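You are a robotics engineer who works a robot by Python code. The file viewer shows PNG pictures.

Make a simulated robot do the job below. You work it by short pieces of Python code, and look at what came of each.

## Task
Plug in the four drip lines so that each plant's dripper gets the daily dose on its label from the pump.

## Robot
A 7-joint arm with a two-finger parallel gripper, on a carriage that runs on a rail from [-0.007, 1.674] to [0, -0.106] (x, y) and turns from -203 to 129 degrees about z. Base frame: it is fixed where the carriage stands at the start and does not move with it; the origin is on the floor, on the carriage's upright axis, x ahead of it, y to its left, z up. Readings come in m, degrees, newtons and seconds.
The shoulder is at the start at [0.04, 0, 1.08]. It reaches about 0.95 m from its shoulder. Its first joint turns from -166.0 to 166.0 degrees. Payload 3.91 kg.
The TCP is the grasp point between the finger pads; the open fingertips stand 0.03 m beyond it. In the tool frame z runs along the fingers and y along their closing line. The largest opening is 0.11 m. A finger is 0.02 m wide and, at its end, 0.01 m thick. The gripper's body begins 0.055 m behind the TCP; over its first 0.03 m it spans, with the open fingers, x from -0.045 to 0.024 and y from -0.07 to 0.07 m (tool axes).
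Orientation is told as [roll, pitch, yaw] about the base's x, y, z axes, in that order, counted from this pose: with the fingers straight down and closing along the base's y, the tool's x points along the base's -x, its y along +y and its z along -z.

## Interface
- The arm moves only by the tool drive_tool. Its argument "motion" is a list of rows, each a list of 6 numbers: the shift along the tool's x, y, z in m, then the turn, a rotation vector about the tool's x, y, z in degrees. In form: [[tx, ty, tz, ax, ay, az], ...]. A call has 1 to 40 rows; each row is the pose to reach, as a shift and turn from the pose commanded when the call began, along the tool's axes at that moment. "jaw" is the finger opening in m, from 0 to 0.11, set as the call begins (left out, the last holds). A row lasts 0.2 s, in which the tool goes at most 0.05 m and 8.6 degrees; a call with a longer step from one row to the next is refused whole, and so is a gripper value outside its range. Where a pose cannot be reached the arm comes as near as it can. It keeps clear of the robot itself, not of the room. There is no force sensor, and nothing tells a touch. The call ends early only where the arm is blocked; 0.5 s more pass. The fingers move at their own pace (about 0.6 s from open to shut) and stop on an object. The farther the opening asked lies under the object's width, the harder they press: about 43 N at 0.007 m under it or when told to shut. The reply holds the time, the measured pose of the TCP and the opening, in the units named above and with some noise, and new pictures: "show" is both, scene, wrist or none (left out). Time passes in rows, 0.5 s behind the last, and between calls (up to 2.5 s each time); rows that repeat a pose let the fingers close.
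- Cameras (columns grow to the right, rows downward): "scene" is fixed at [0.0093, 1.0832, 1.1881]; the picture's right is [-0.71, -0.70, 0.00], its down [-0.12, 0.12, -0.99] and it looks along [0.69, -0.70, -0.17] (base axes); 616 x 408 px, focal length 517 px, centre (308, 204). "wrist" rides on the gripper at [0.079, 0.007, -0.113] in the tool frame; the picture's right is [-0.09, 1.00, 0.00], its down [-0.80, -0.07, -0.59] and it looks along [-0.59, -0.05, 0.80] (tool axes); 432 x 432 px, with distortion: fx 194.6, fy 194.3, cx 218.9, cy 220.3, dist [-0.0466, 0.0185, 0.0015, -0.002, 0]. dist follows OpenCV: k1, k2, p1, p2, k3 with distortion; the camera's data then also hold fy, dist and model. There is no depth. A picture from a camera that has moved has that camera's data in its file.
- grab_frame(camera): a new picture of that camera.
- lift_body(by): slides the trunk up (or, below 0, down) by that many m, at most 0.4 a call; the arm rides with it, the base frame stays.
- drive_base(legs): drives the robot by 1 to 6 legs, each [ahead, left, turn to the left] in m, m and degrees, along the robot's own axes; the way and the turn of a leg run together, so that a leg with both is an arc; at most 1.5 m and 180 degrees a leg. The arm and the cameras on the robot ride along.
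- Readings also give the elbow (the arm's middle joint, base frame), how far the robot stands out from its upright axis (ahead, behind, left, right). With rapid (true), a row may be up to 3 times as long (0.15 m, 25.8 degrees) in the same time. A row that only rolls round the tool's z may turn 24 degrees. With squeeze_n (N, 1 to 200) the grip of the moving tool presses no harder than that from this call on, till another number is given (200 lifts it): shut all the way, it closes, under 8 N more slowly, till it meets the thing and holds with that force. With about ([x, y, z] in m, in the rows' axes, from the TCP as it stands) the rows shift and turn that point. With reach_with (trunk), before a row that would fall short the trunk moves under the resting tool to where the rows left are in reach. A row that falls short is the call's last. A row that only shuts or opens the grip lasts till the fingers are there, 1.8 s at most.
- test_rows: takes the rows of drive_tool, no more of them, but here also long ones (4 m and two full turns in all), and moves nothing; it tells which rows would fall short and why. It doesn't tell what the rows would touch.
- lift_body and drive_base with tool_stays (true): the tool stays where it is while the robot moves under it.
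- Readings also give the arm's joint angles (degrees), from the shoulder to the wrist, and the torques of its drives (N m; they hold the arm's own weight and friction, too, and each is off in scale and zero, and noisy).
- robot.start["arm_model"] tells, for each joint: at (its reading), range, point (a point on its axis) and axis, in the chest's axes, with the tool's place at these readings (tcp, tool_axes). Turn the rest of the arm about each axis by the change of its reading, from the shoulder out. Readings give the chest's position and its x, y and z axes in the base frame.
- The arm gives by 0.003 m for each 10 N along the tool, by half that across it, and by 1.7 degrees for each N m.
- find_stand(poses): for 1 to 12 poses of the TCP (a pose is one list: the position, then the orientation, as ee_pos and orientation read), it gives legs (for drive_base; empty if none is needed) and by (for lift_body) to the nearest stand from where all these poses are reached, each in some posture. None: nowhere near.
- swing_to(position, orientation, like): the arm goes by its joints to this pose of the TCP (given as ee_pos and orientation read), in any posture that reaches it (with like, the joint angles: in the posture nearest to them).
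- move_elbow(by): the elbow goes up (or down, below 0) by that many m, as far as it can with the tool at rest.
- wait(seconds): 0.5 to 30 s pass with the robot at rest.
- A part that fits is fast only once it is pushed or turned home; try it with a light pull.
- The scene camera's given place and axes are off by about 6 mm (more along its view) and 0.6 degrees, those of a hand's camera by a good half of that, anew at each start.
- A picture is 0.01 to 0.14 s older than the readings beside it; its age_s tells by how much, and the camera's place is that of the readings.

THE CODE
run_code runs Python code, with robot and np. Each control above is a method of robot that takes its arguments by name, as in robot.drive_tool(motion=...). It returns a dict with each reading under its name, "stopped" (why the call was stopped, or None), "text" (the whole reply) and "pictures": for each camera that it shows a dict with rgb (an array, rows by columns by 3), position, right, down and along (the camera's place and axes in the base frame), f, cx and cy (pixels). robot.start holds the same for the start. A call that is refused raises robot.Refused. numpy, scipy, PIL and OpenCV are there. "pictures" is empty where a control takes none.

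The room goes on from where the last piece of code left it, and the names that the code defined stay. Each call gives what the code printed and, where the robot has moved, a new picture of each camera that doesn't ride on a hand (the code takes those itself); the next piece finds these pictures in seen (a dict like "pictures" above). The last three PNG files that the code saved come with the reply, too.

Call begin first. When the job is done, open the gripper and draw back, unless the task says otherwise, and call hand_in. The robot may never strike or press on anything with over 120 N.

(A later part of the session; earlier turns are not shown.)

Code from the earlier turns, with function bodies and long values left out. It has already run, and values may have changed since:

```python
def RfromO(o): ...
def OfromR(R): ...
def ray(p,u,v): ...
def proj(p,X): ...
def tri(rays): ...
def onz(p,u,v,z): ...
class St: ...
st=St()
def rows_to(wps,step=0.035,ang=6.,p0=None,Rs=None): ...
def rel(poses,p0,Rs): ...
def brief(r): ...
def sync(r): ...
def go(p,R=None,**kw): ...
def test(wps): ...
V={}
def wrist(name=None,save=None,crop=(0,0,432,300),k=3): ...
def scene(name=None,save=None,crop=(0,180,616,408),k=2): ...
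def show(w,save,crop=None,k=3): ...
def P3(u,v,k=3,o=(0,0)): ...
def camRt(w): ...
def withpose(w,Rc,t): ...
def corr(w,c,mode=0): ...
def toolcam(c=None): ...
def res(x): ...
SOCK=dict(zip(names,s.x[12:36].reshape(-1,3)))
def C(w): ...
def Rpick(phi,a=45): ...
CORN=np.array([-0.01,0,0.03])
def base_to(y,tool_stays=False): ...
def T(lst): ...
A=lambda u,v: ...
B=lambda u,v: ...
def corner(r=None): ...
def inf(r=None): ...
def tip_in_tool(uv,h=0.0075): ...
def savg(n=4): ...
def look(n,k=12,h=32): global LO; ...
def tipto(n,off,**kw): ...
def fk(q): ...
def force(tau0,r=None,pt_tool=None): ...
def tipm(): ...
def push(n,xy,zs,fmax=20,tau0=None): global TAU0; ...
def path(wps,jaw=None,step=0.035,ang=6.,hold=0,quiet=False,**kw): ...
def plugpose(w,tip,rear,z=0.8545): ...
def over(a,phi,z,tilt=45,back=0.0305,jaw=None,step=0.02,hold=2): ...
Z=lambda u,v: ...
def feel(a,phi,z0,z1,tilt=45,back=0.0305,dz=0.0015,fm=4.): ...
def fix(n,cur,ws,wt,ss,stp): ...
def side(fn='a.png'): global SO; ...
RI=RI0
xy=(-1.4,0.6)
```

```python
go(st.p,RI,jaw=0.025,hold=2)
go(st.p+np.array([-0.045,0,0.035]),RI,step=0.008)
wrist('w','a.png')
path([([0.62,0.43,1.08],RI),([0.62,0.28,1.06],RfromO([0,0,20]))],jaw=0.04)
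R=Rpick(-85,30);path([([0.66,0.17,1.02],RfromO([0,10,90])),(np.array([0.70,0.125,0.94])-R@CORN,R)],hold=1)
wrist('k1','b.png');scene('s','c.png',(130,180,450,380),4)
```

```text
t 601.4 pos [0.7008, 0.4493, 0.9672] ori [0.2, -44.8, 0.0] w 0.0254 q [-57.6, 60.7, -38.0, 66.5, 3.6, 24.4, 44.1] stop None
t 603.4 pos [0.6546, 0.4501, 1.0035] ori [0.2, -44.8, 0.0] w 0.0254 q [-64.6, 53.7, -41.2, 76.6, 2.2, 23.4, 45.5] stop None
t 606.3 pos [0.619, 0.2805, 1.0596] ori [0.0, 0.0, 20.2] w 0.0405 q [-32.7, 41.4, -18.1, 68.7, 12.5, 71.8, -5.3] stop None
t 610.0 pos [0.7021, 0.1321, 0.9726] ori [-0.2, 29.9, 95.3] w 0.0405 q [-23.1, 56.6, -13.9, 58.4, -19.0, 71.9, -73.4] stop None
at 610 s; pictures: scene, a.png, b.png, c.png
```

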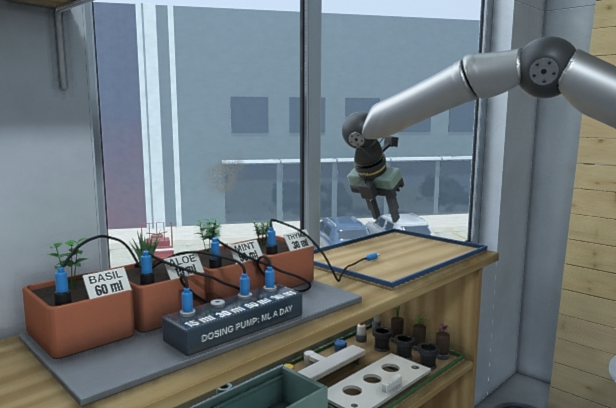

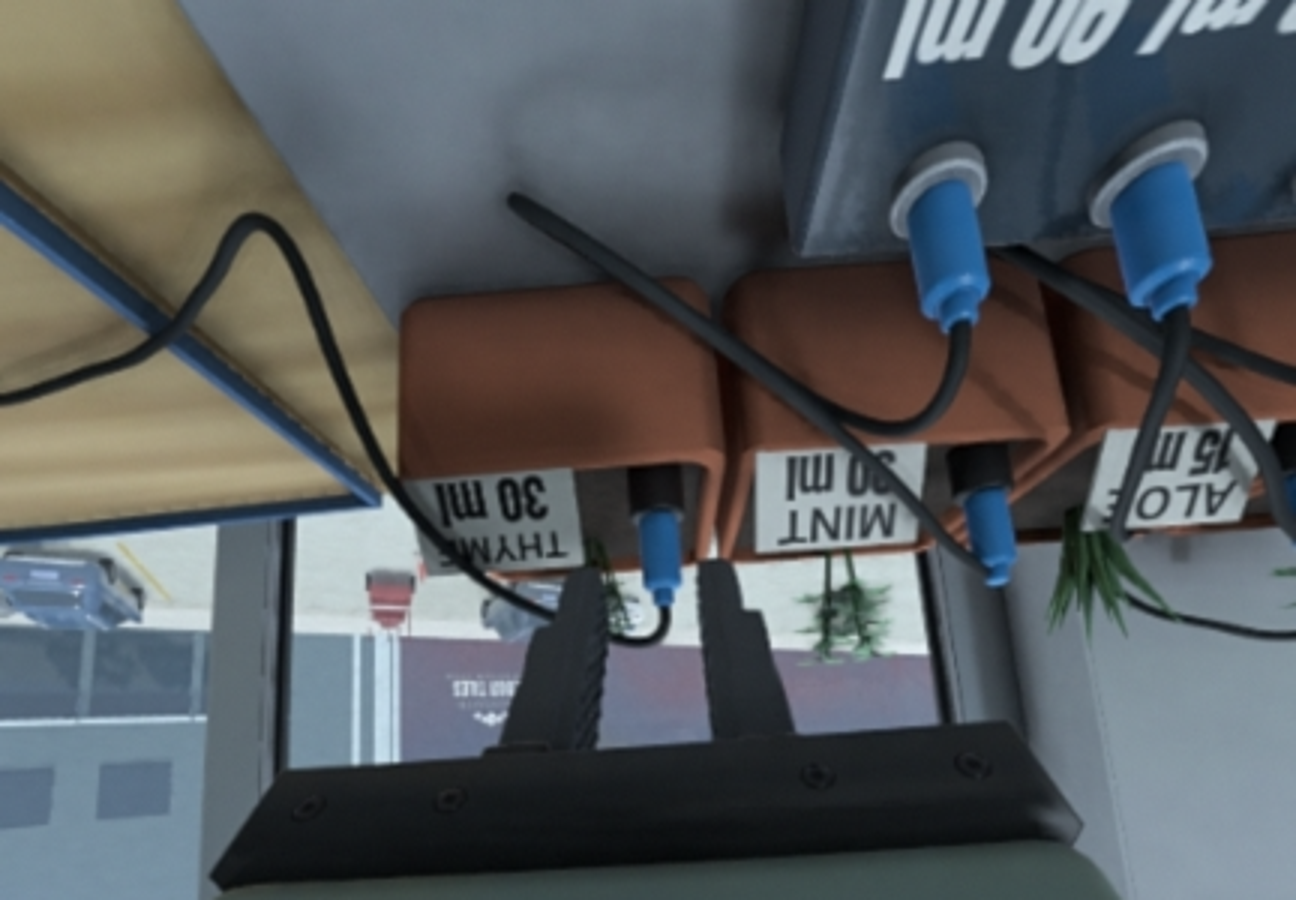

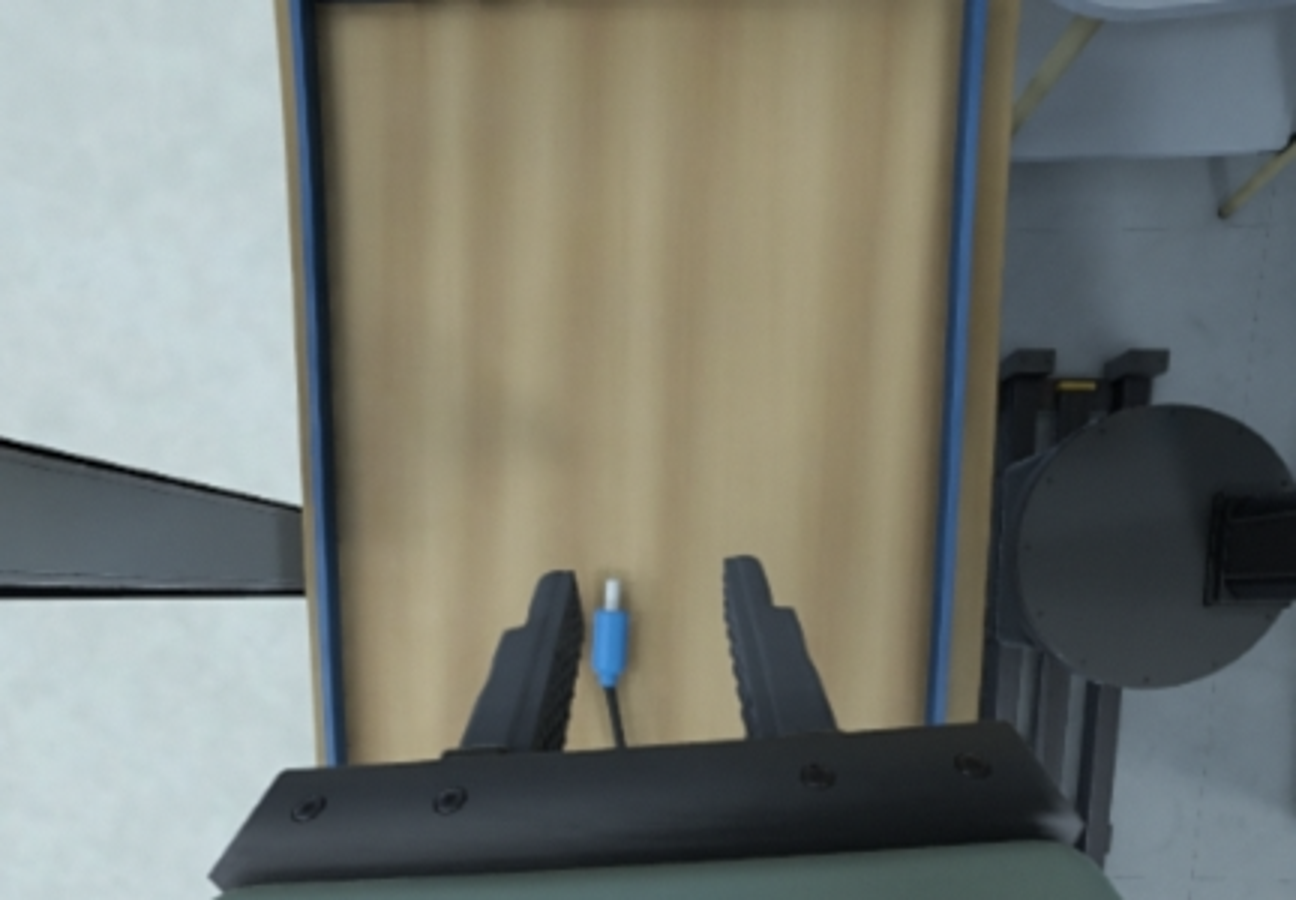

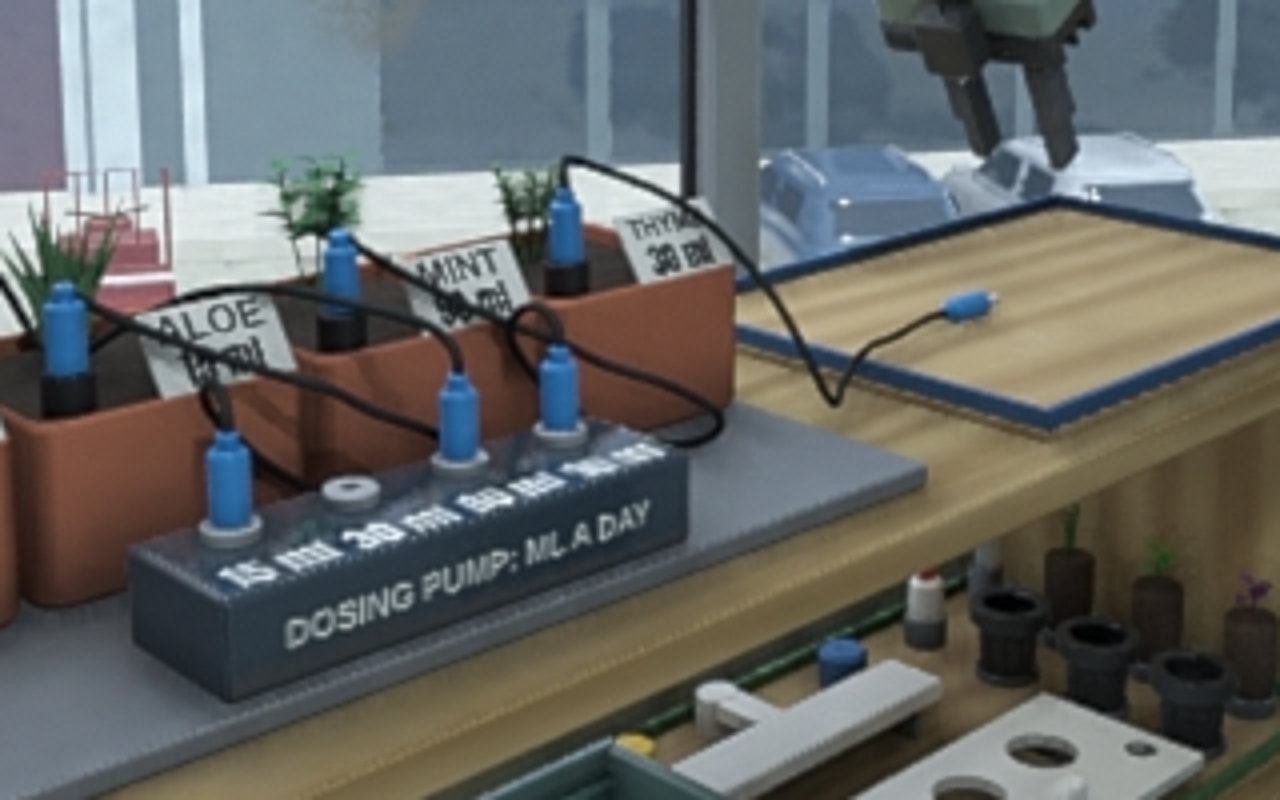

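```python
a,phi=plugpose(V['k1'],P3(613,579),P3(609,685)); print(a,phi)
over(a,phi,0.87,jaw=0.028)
w=wrist('k2','w.png'); show(w,'a.png',(160,140,280,260),7)
inf()
```

```text
tip [0.7251 0.1078 0.8545] len 0.04740220999627713 phi -92.21652991320346
[0.7251 0.1078 0.8545] -92.21652991320346
corner [0.7268 0.1396 0.8688] dev mm [ 0.5  1.2 -1.1] ori [0.1, 44.7, 88.0] w 0.0281 tau [0.71, -23.18, -2.99, -11.0, -1.24, 0.35, 0.09]
corner [0.7268 0.1396 0.8688] dev mm [ 0.5  1.2 -1.1] ori [0.1, 44.7, 88.0] w 0.0281 tau [0.71, -23.18, -2.99, -11.0, -1.24, 0.35, 0.09]
at 612 s; pictures: scene, w.png, a.png
```

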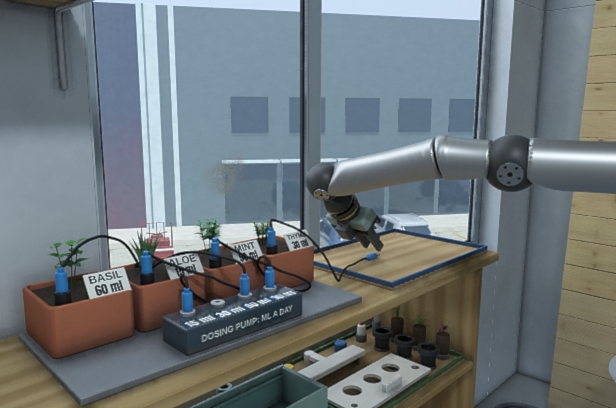

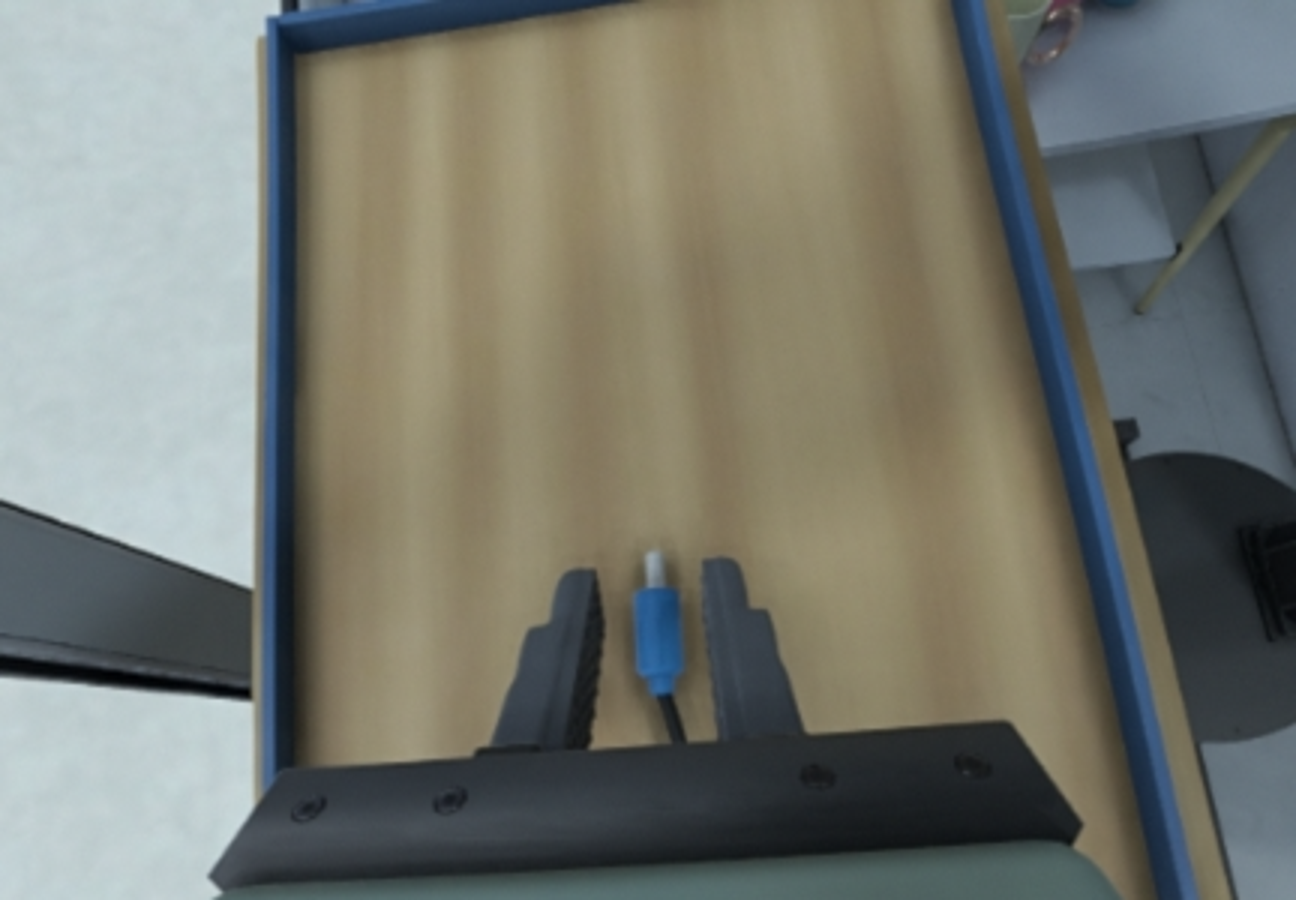

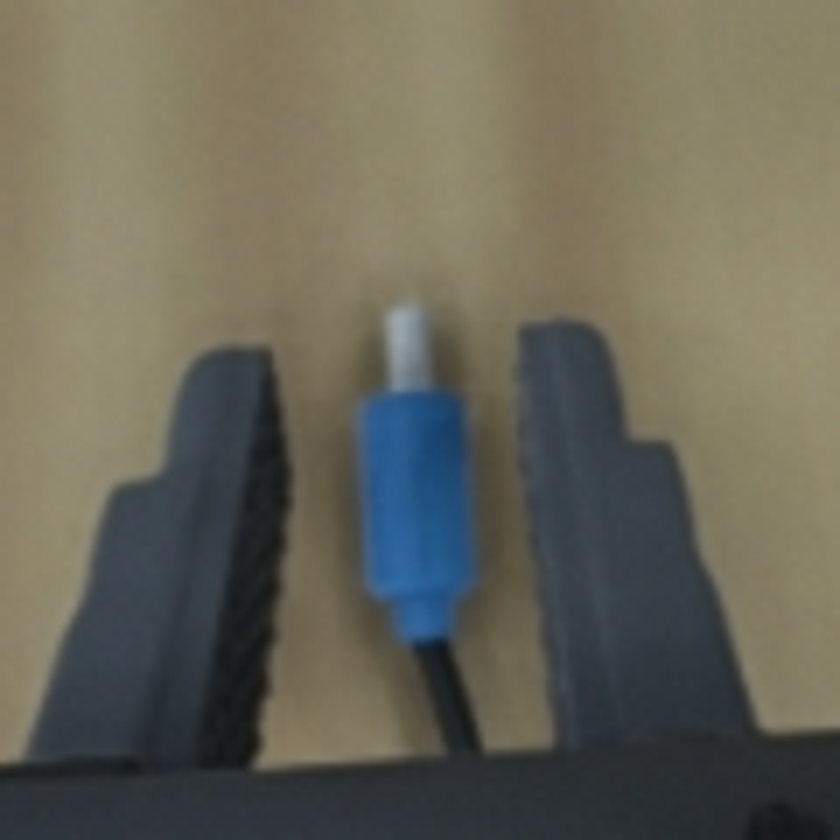

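```python
a2,phi2=plugpose(w,Z(406,308),Z(425,640)); print(a2,phi2)
over(a2,phi2,0.864)
w=wrist('k3','w.png'); show(w,'a.png',(160,140,280,260),7)
```

```text
tip [0.7245 0.1084 0.8545] len 0.04735170246504656 phi -92.96299492895513
[0.7245 0.1084 0.8545] -92.96299492895513
corner [0.7267 0.1375 0.8641] dev mm [ 0.6 -1.5  0.1] ori [0.2, 44.8, 87.4] w 0.0281 tau [0.66, -22.68, -2.93, -11.0, -1.23, 0.39, 0.12]
at 612 s; pictures: scene, w.png, a.png
```

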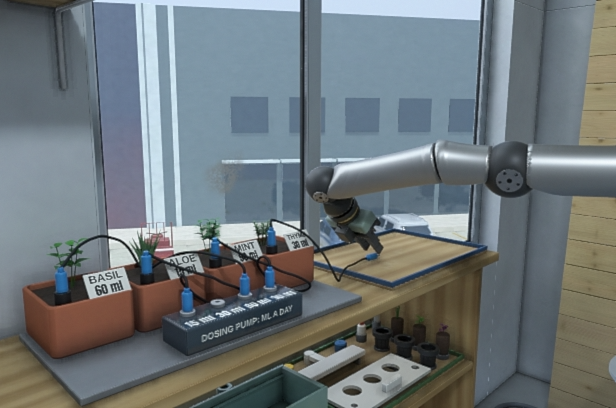

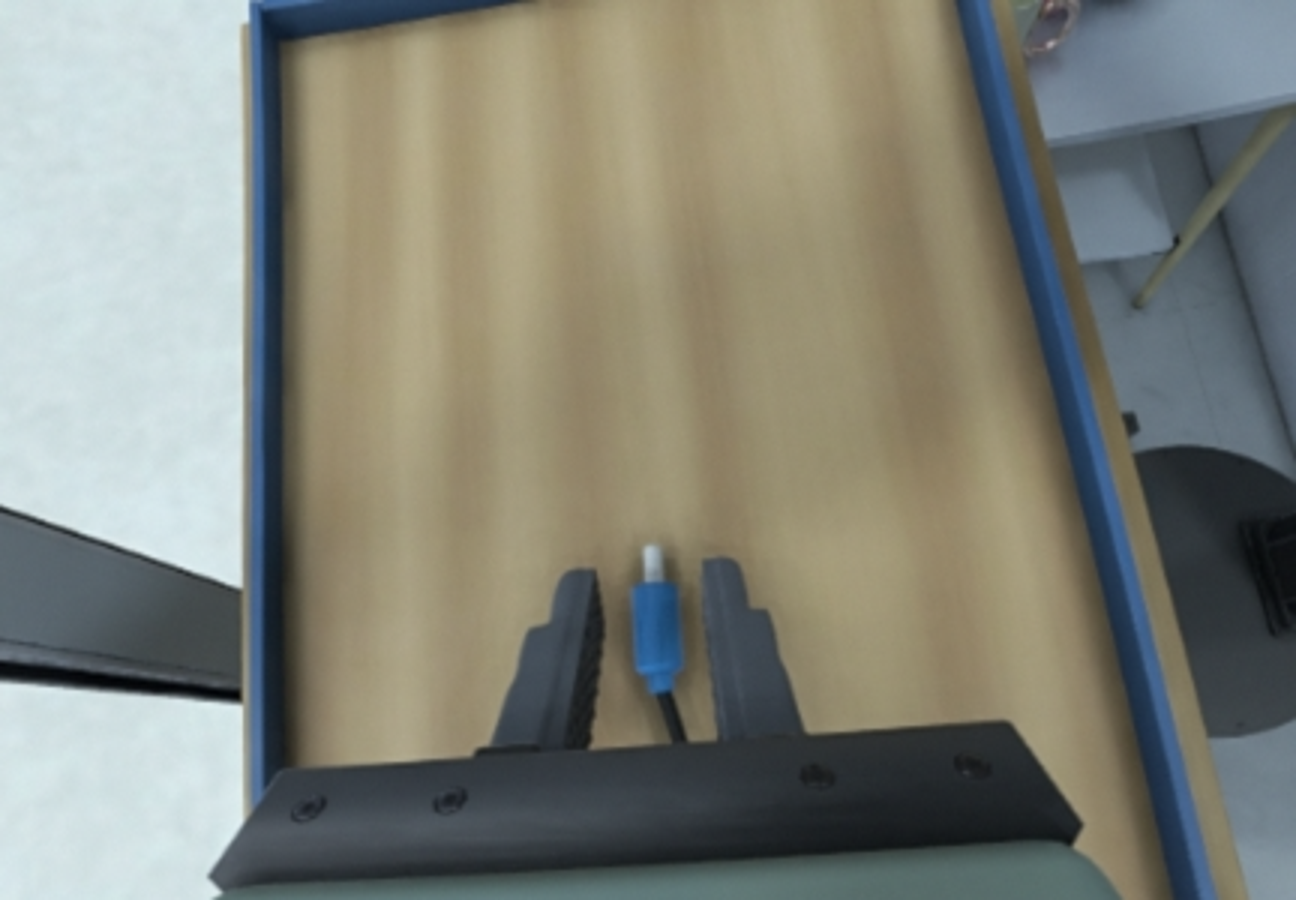

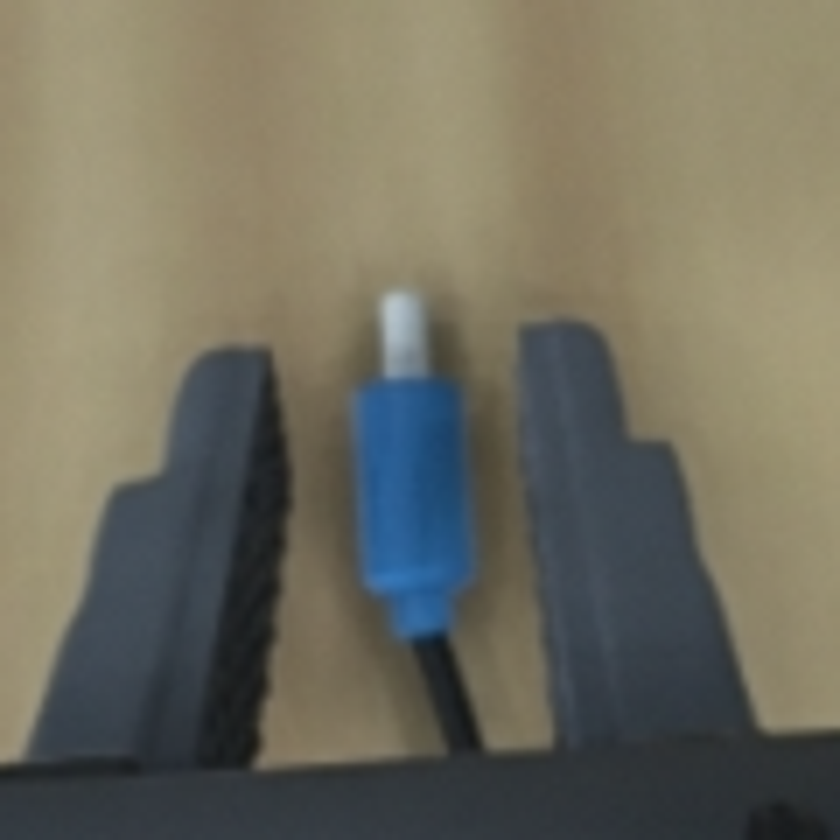

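```python
feel(a2,phi2,0.859,0.8475,dz=0.003,back=0.0305)
w=wrist('k4',None); show(w,'a.png',(160,140,280,260),7); inf()
```

```text
0.856 [0.7242 0.14   0.8561] [ 0.4 -0.1 -0.2]
0.853 [0.7262 0.1389 0.8525] [0.4 0.2 0.2]
0.85 [0.7263 0.1389 0.8503] [ 0.2 -0.   0. ]
0.847 [0.7269 0.1388 0.8489] [ 0.5  0.  -0.5]
corner [0.7269 0.1388 0.8489] dev mm [ 0.8 -0.2  1.9] ori [0.2, 44.8, 87.5] w 0.0281 tau [0.88, -22.75, -2.97, -11.74, -1.24, 0.51, 0.13]
at 615 s; pictures: scene, a.png
```

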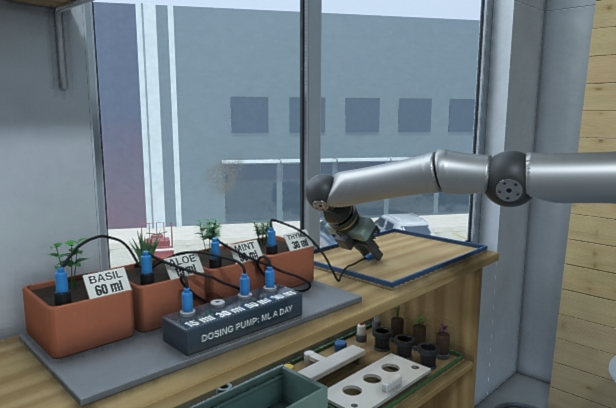

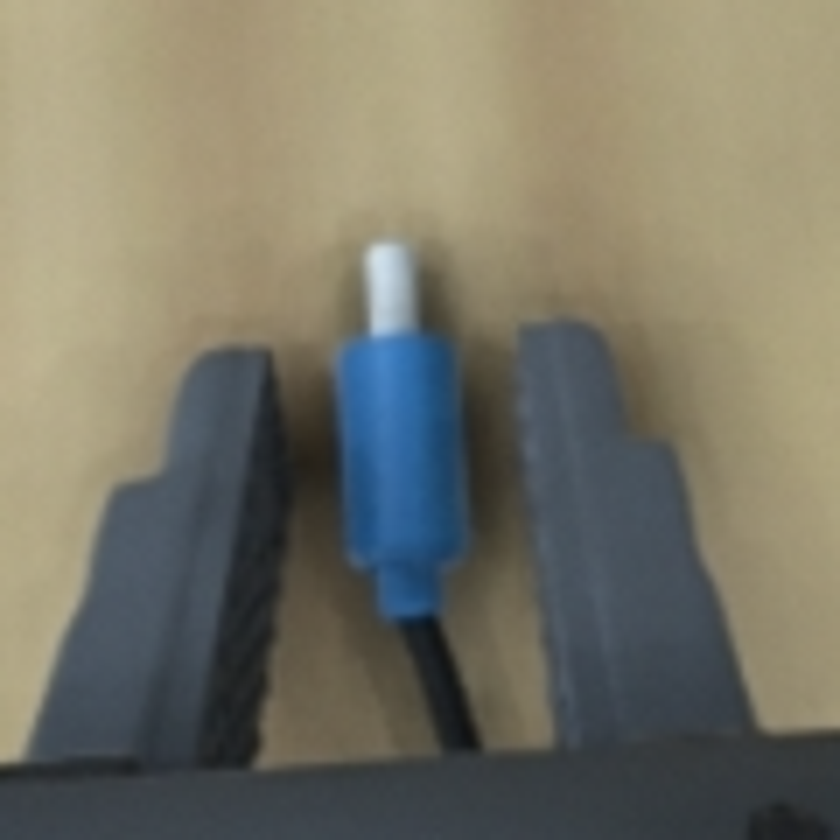

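```python
over(a2,phi2,0.8472,back=0.0317,step=0.005)
go(st.p,st.R,jaw=0.0,hold=4)
go(st.p+np.array([0,0.01,0.06]),st.R,step=0.012,hold=1)
w=wrist('k5','w.png'); show(w,'a.png',(160,140,280,260),7); inf()
```

```text
corner [0.7265 0.1403 0.8478] dev mm [0.4 0.1 0.6] ori [0.1, 44.8, 87.5] w 0.0281 tau [0.75, -22.88, -2.2, -10.4, -1.32, 0.52, 0.09]
t 617.4 pos [0.727, 0.154, 0.876] ori [-0.2, 44.7, 86.9] w 0.0133 q [-22.7, 89.8, -24.2, 11.5, -16.8, 97.0, -67.7] stop None
t 619.1 pos [0.7262, 0.1643, 0.9362] ori [-0.1, 44.7, 86.9] w 0.0133 q [-23.0, 84.2, -19.6, 11.9, -22.0, 101.3, -70.1] stop None
corner [0.7255 0.1503 0.9078] dev mm [-0.6  0.1  0.7] ori [-0.1, 44.7, 86.9] w 0.0133 tau [0.79, -22.35, -2.94, -11.4, -1.35, 0.38, 0.12]
at 619 s; pictures: scene, w.png, a.png
```

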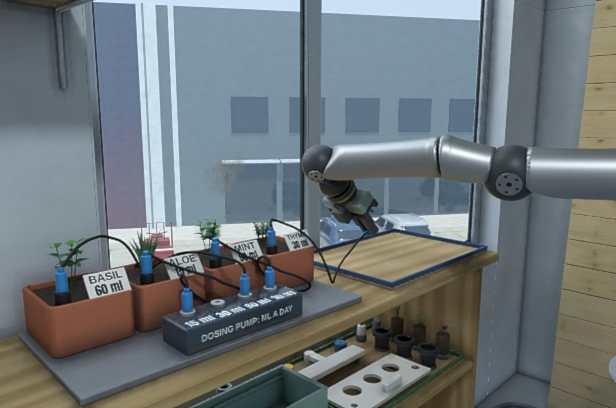

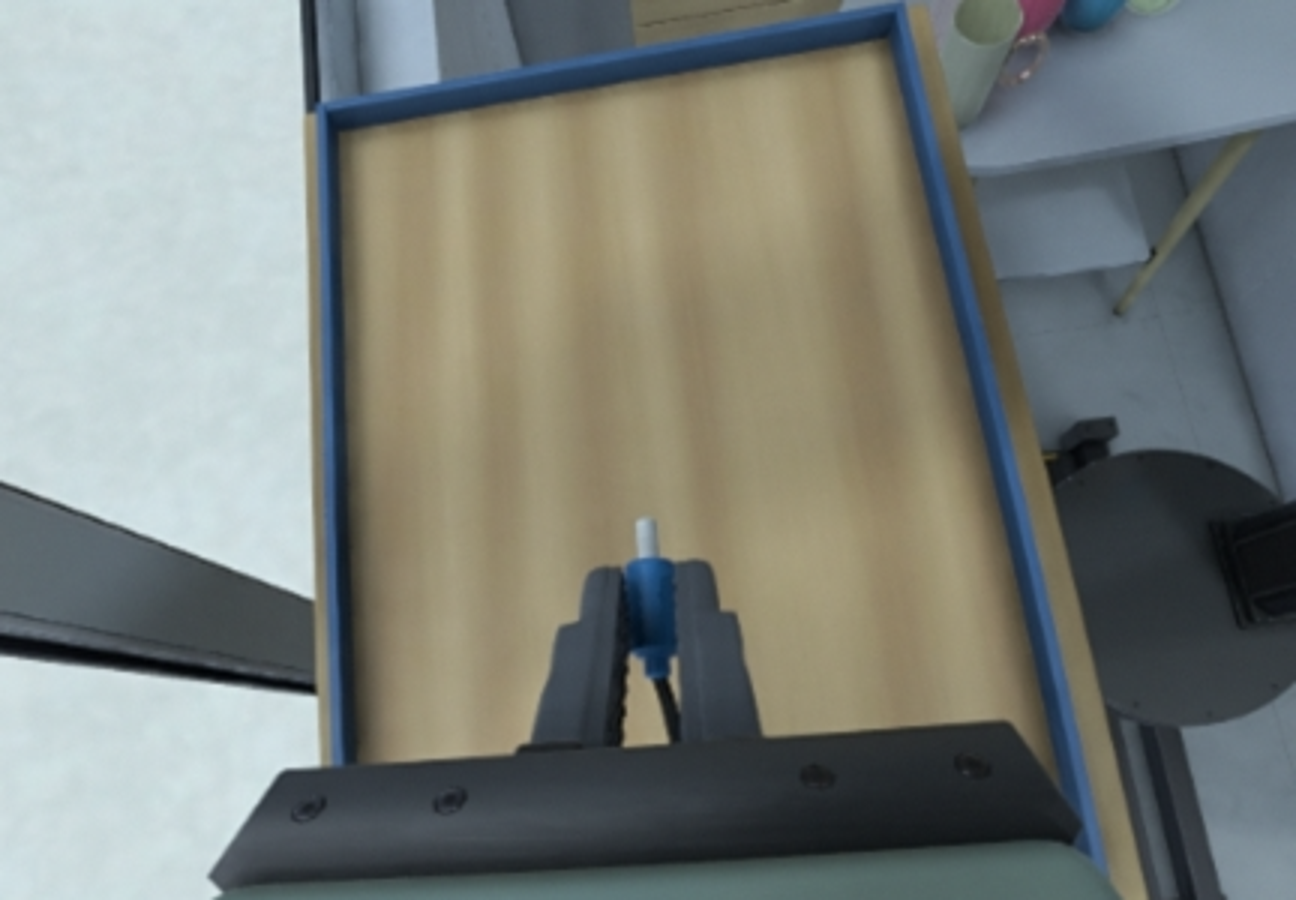

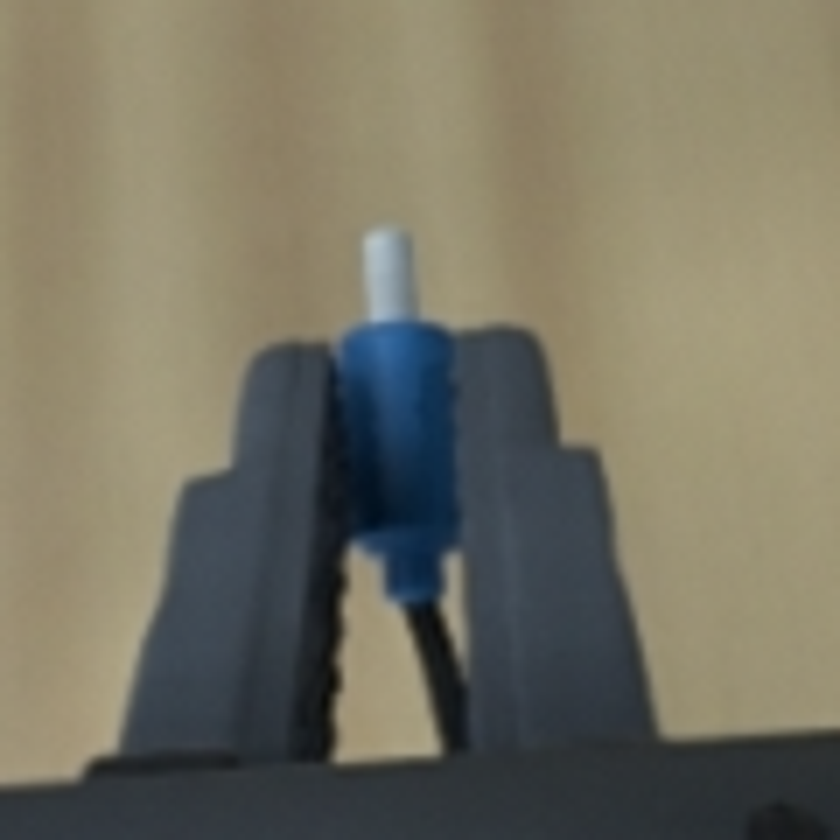

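```python
TIP=tip_in_tool(Z(388,230)); print(TIP)
wps=[(np.array([0.70,0.20,1.04]),st.R),(np.array([0.66,0.22,1.06]),RfromO([0,0,80])),(np.array([0.61,0.27,1.07]),RI)]
test(wps)
path(wps[:2],step=0.02,ang=5)
s=scene('s','s1.png',(200,150,440,330),4)
path(wps[2:],step=0.02,ang=5)
s=scene('s','s2.png',(160,150,400,330),4)
w=wrist('k6','w.png'); inf()
```

```text
[ 0.017  -0.0004  0.0464]
every row is in reach
t 622.7 pos [0.6599, 0.2206, 1.0626] ori [-0.1, 0.0, 79.9] w 0.0133 q [-18.7, 43.7, -4.8, 63.0, 3.5, 73.3, -65.6] stop None
t 626.7 pos [0.6094, 0.269, 1.0714] ori [-0.2, -45.1, 0.1] w 0.0133 q [-66.6, 31.3, -49.5, 106.9, 10.7, 10.6, 20.8] stop None
corner [0.6377 0.2689 1.0573] dev mm [-0.6 -1.   1.4] ori [-0.2, -45.1, 0.1] w 0.0133 tau [0.51, -12.04, -6.74, -11.29, -0.11, -1.21, 0.15]
at 627 s; pictures: scene, s1.png, s2.png, w.png
```

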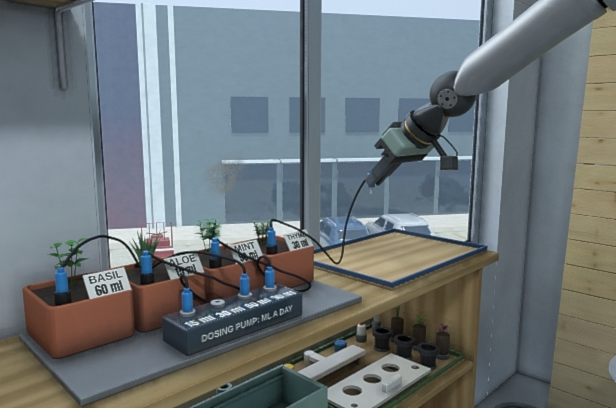

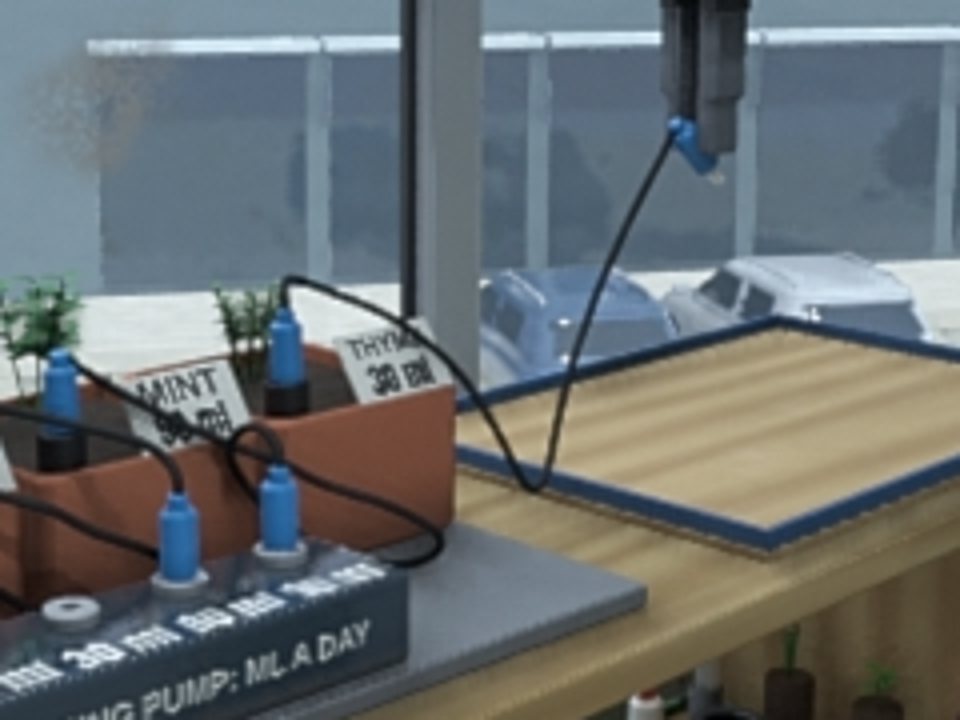

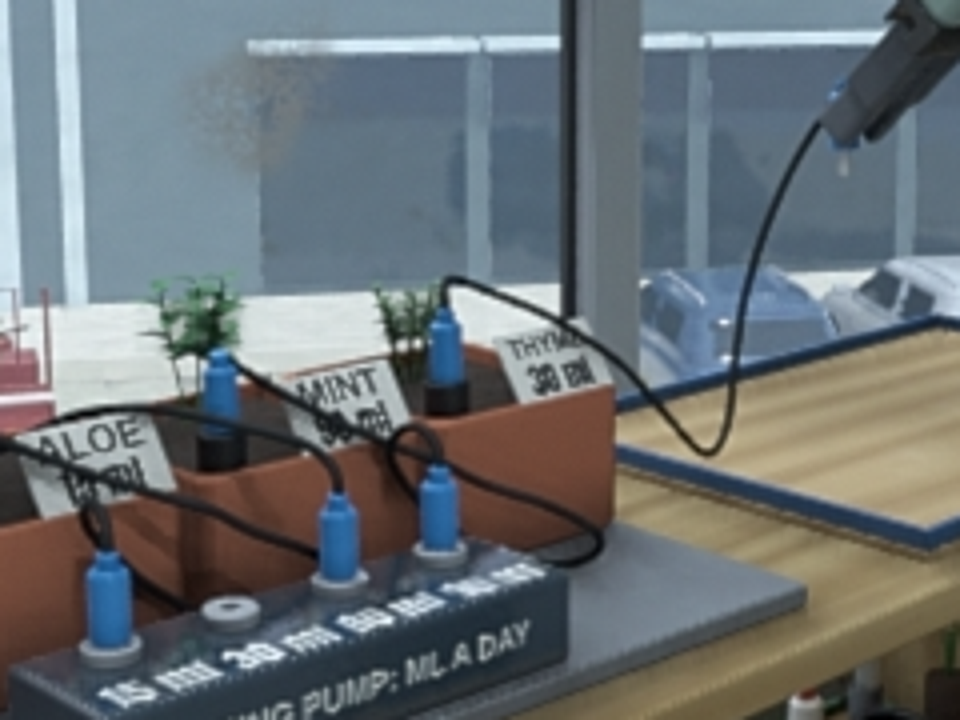

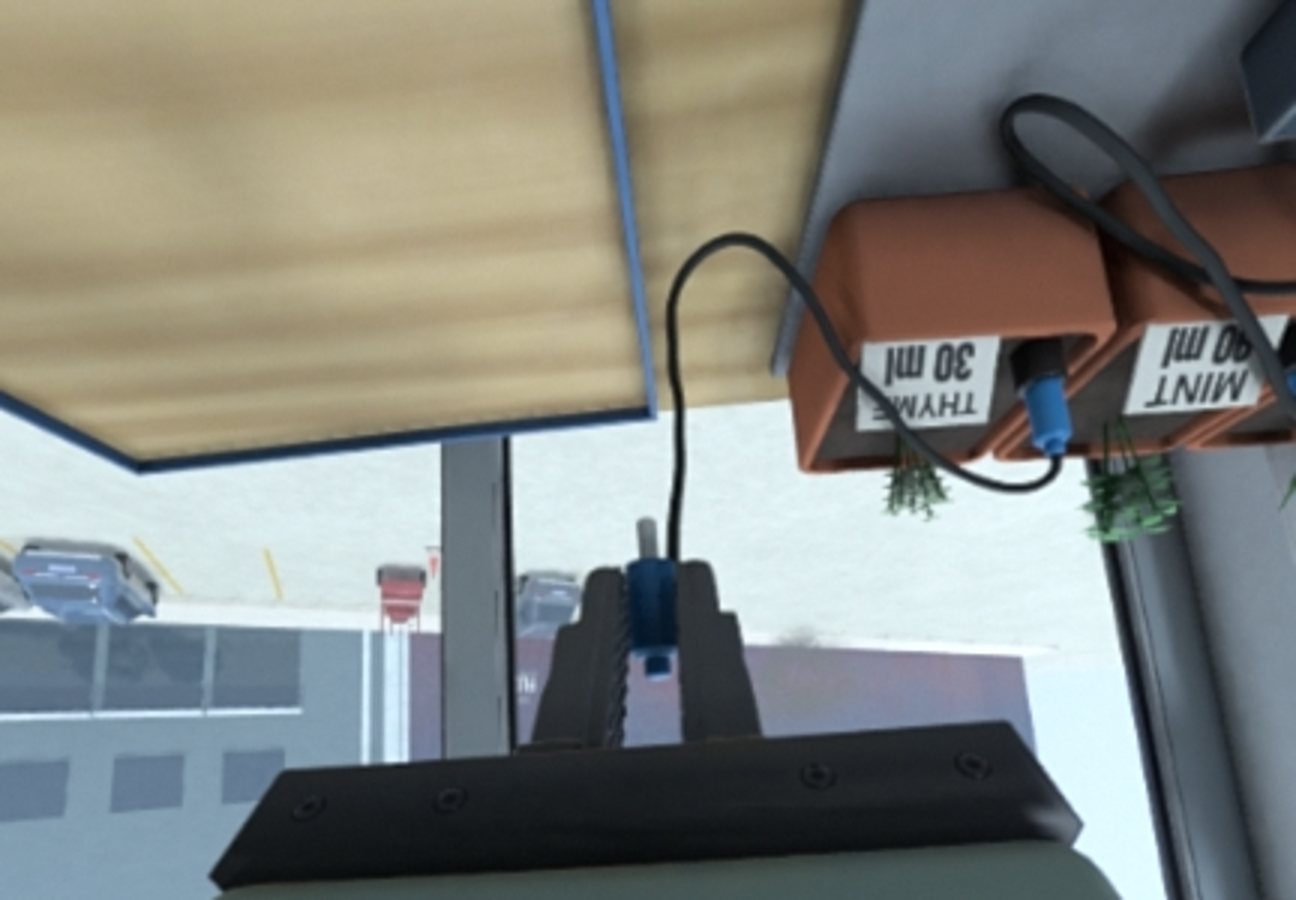

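```python
go(np.array([0.61,0.33,1.21]),RI,step=0.02)
base_to(0.28,tool_stays=True)
wps=[(np.array([0.615,0.45,1.27]),RI),(np.array([0.62,0.55,1.26]),RI)]
test(wps)
path(wps,step=0.02)
s=scene('s','s2.png',(120,60,400,360),3)
w=wrist('k7','w.png'); inf()
```

```text
t 628.8 pos [0.6112, 0.3318, 1.2109] ori [-0.1, -45.0, 0.1] w 0.0133 q [-75.7, 29.5, -59.3, 88.1, 7.9, 34.3, 24.8] stop None
t 634.0 pos [0.6099, 0.3304, 1.2111] ori [-0.2, -45.0, 0.0] w 0.0133 q [-53.3, 10.1, -52.0, 105.4, 10.5, 23.5, -2.7] stop None
[0.0009, 0.2805, 0.2] [-0.0015, 0.278, 1.0816]
every row is in reach
t 637.0 pos [0.6209, 0.5474, 1.2597] ori [-0.2, -45.0, 0.0] w 0.0133 q [-69.9, 25.4, -54.5, 82.6, 3.2, 39.9, 24.6] stop None
corner [0.6492 0.5473 1.2456] dev mm [ 0.9 -2.6 -0.3] ori [-0.2, -45.0, 0.0] w 0.0133 tau [1.19, -11.31, -5.0, -12.42, -0.31, -1.19, 0.07]
at 638 s; pictures: scene, s2.png, w.png
```

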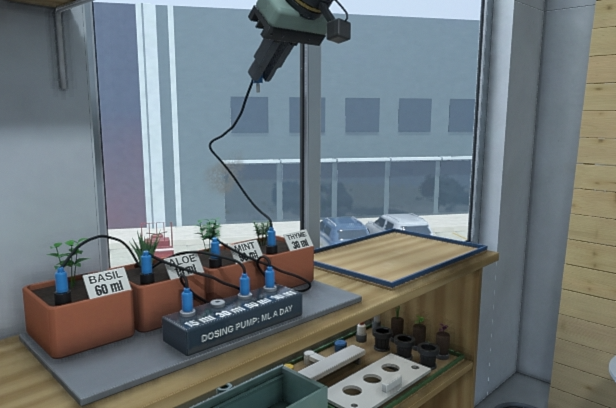

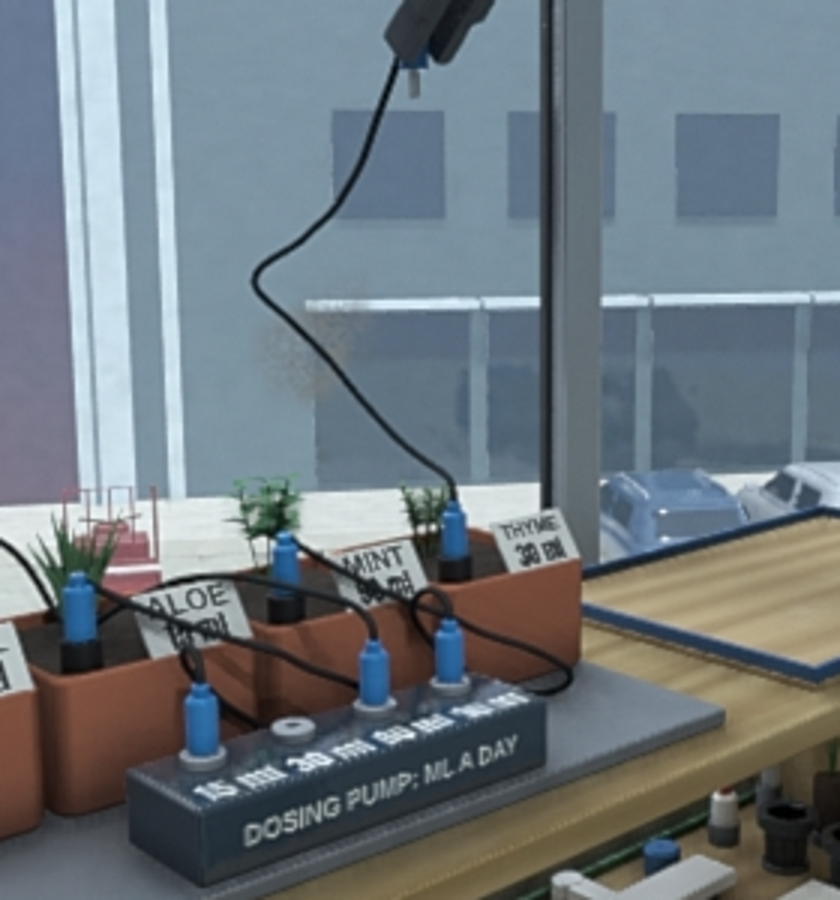

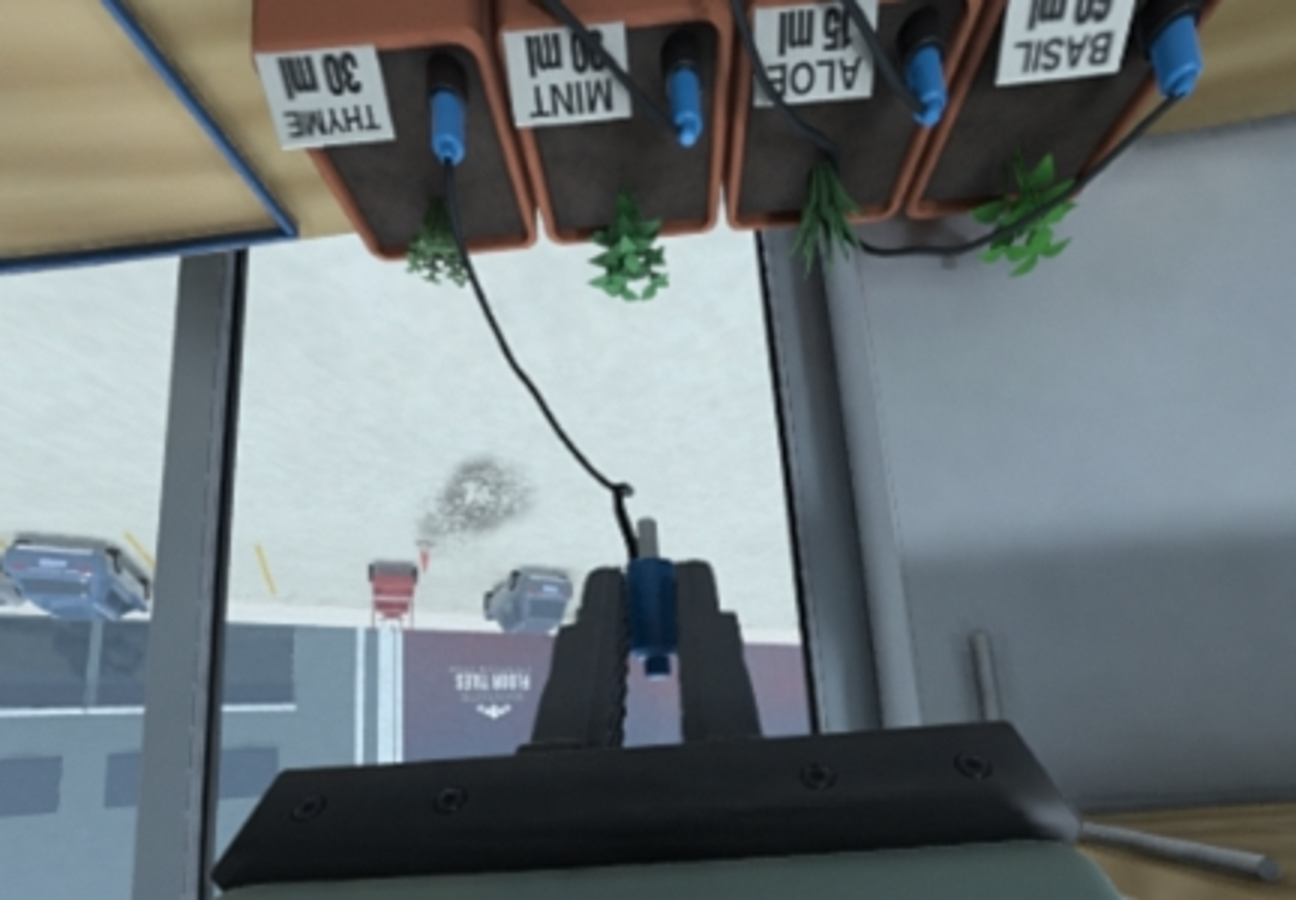

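```python
wps=[(np.array([0.615,0.62,1.15]),RI),(np.array([0.605,0.634,1.05]),RI)]
test(wps+[(SOCK['30']+np.array([0,0,-0.025])-RI@TIP,RI)])
path(wps,step=0.015)
s=scene('s','s2.png',(120,140,360,360),4)
w=wrist('k8','w.png'); inf()
```

```text
every row is in reach
t 642.5 pos [0.6049, 0.6319, 1.0497] ori [-0.1, -45.0, 0.0] w 0.0133 q [-74.3, 43.5, -50.7, 93.7, 8.8, 19.0, 36.2] stop None
corner [0.6332 0.6318 1.0356] dev mm [-0.1 -2.1 -0.3] ori [-0.1, -45.0, 0.0] w 0.0133 tau [0.94, -15.4, -8.25, -10.74, -0.36, -1.03, 0.08]
at 643 s; pictures: scene, s2.png, w.png
```

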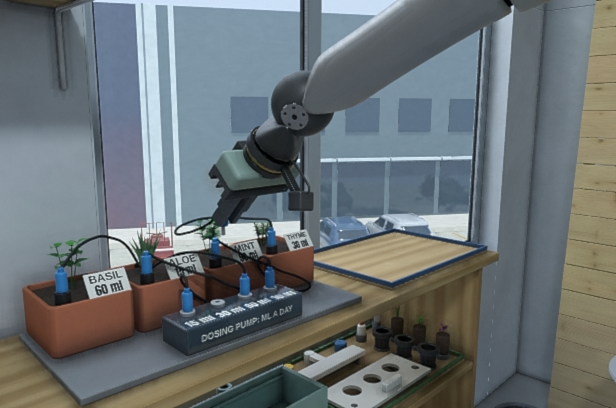

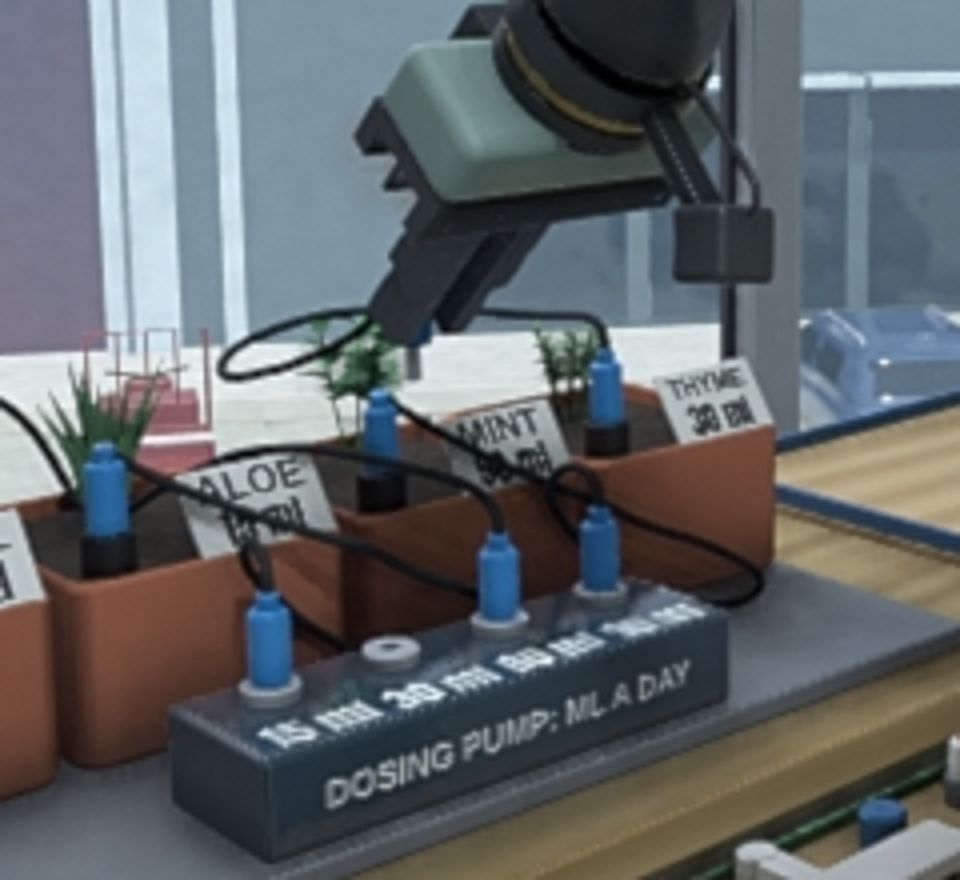

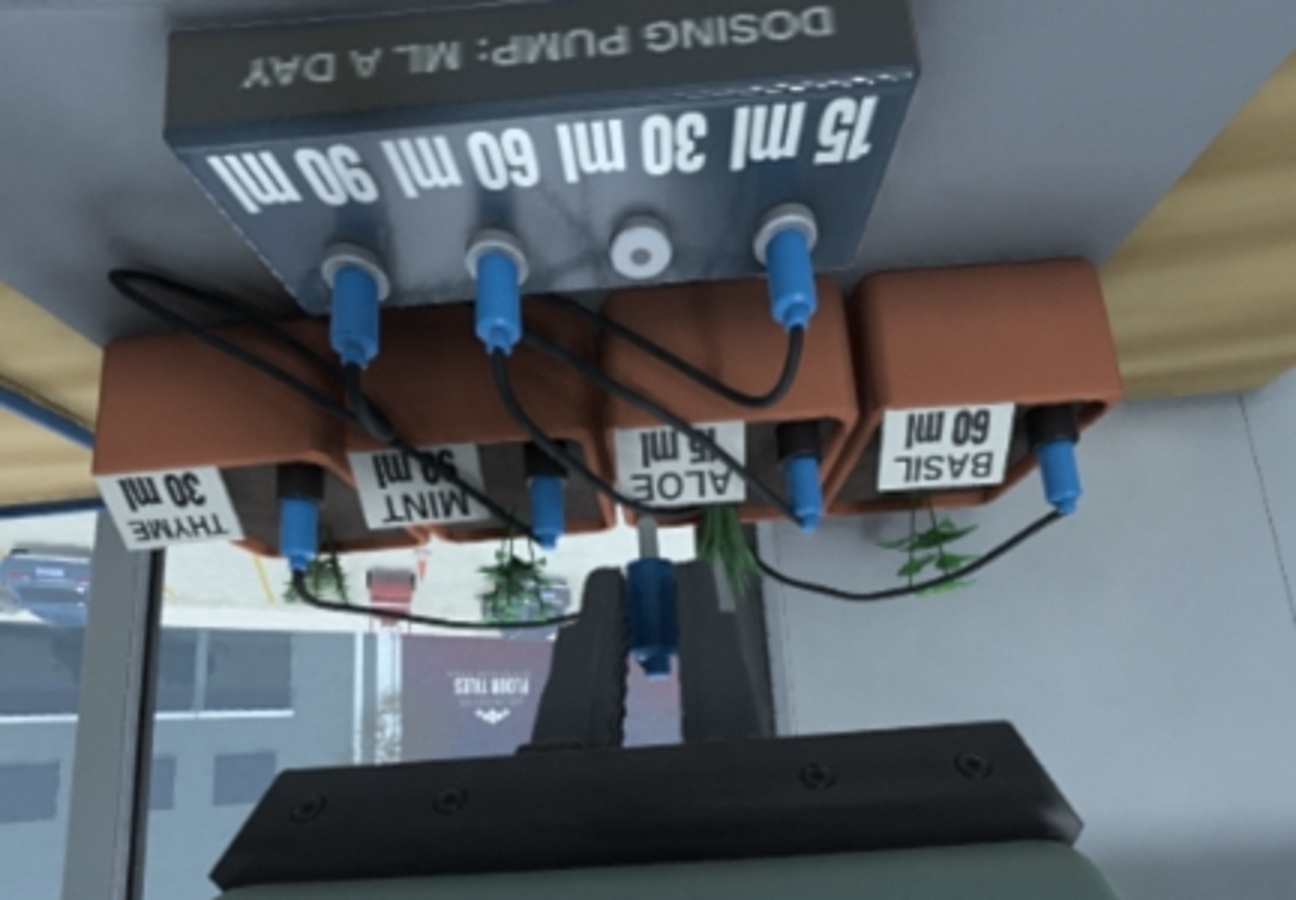

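```python
n='30'
tipto(n,[-15,0,24])
tipto(n,[-1,0,5],hold=2)
look(n)
s=scene('s','s2.png',(120,140,360,360),4)
```

```text
tip [0.6435 0.6313 0.9013] tip-sock mm [ 0.7 -2.9  5.2] cmd [-1.  0.  5.]
pred wrist: sock [322. 181.] tip [295. 249.]  scene: sock [931. 621.] tip [950. 560.]
at 644 s; pictures: scene, look.png, s2.png
```

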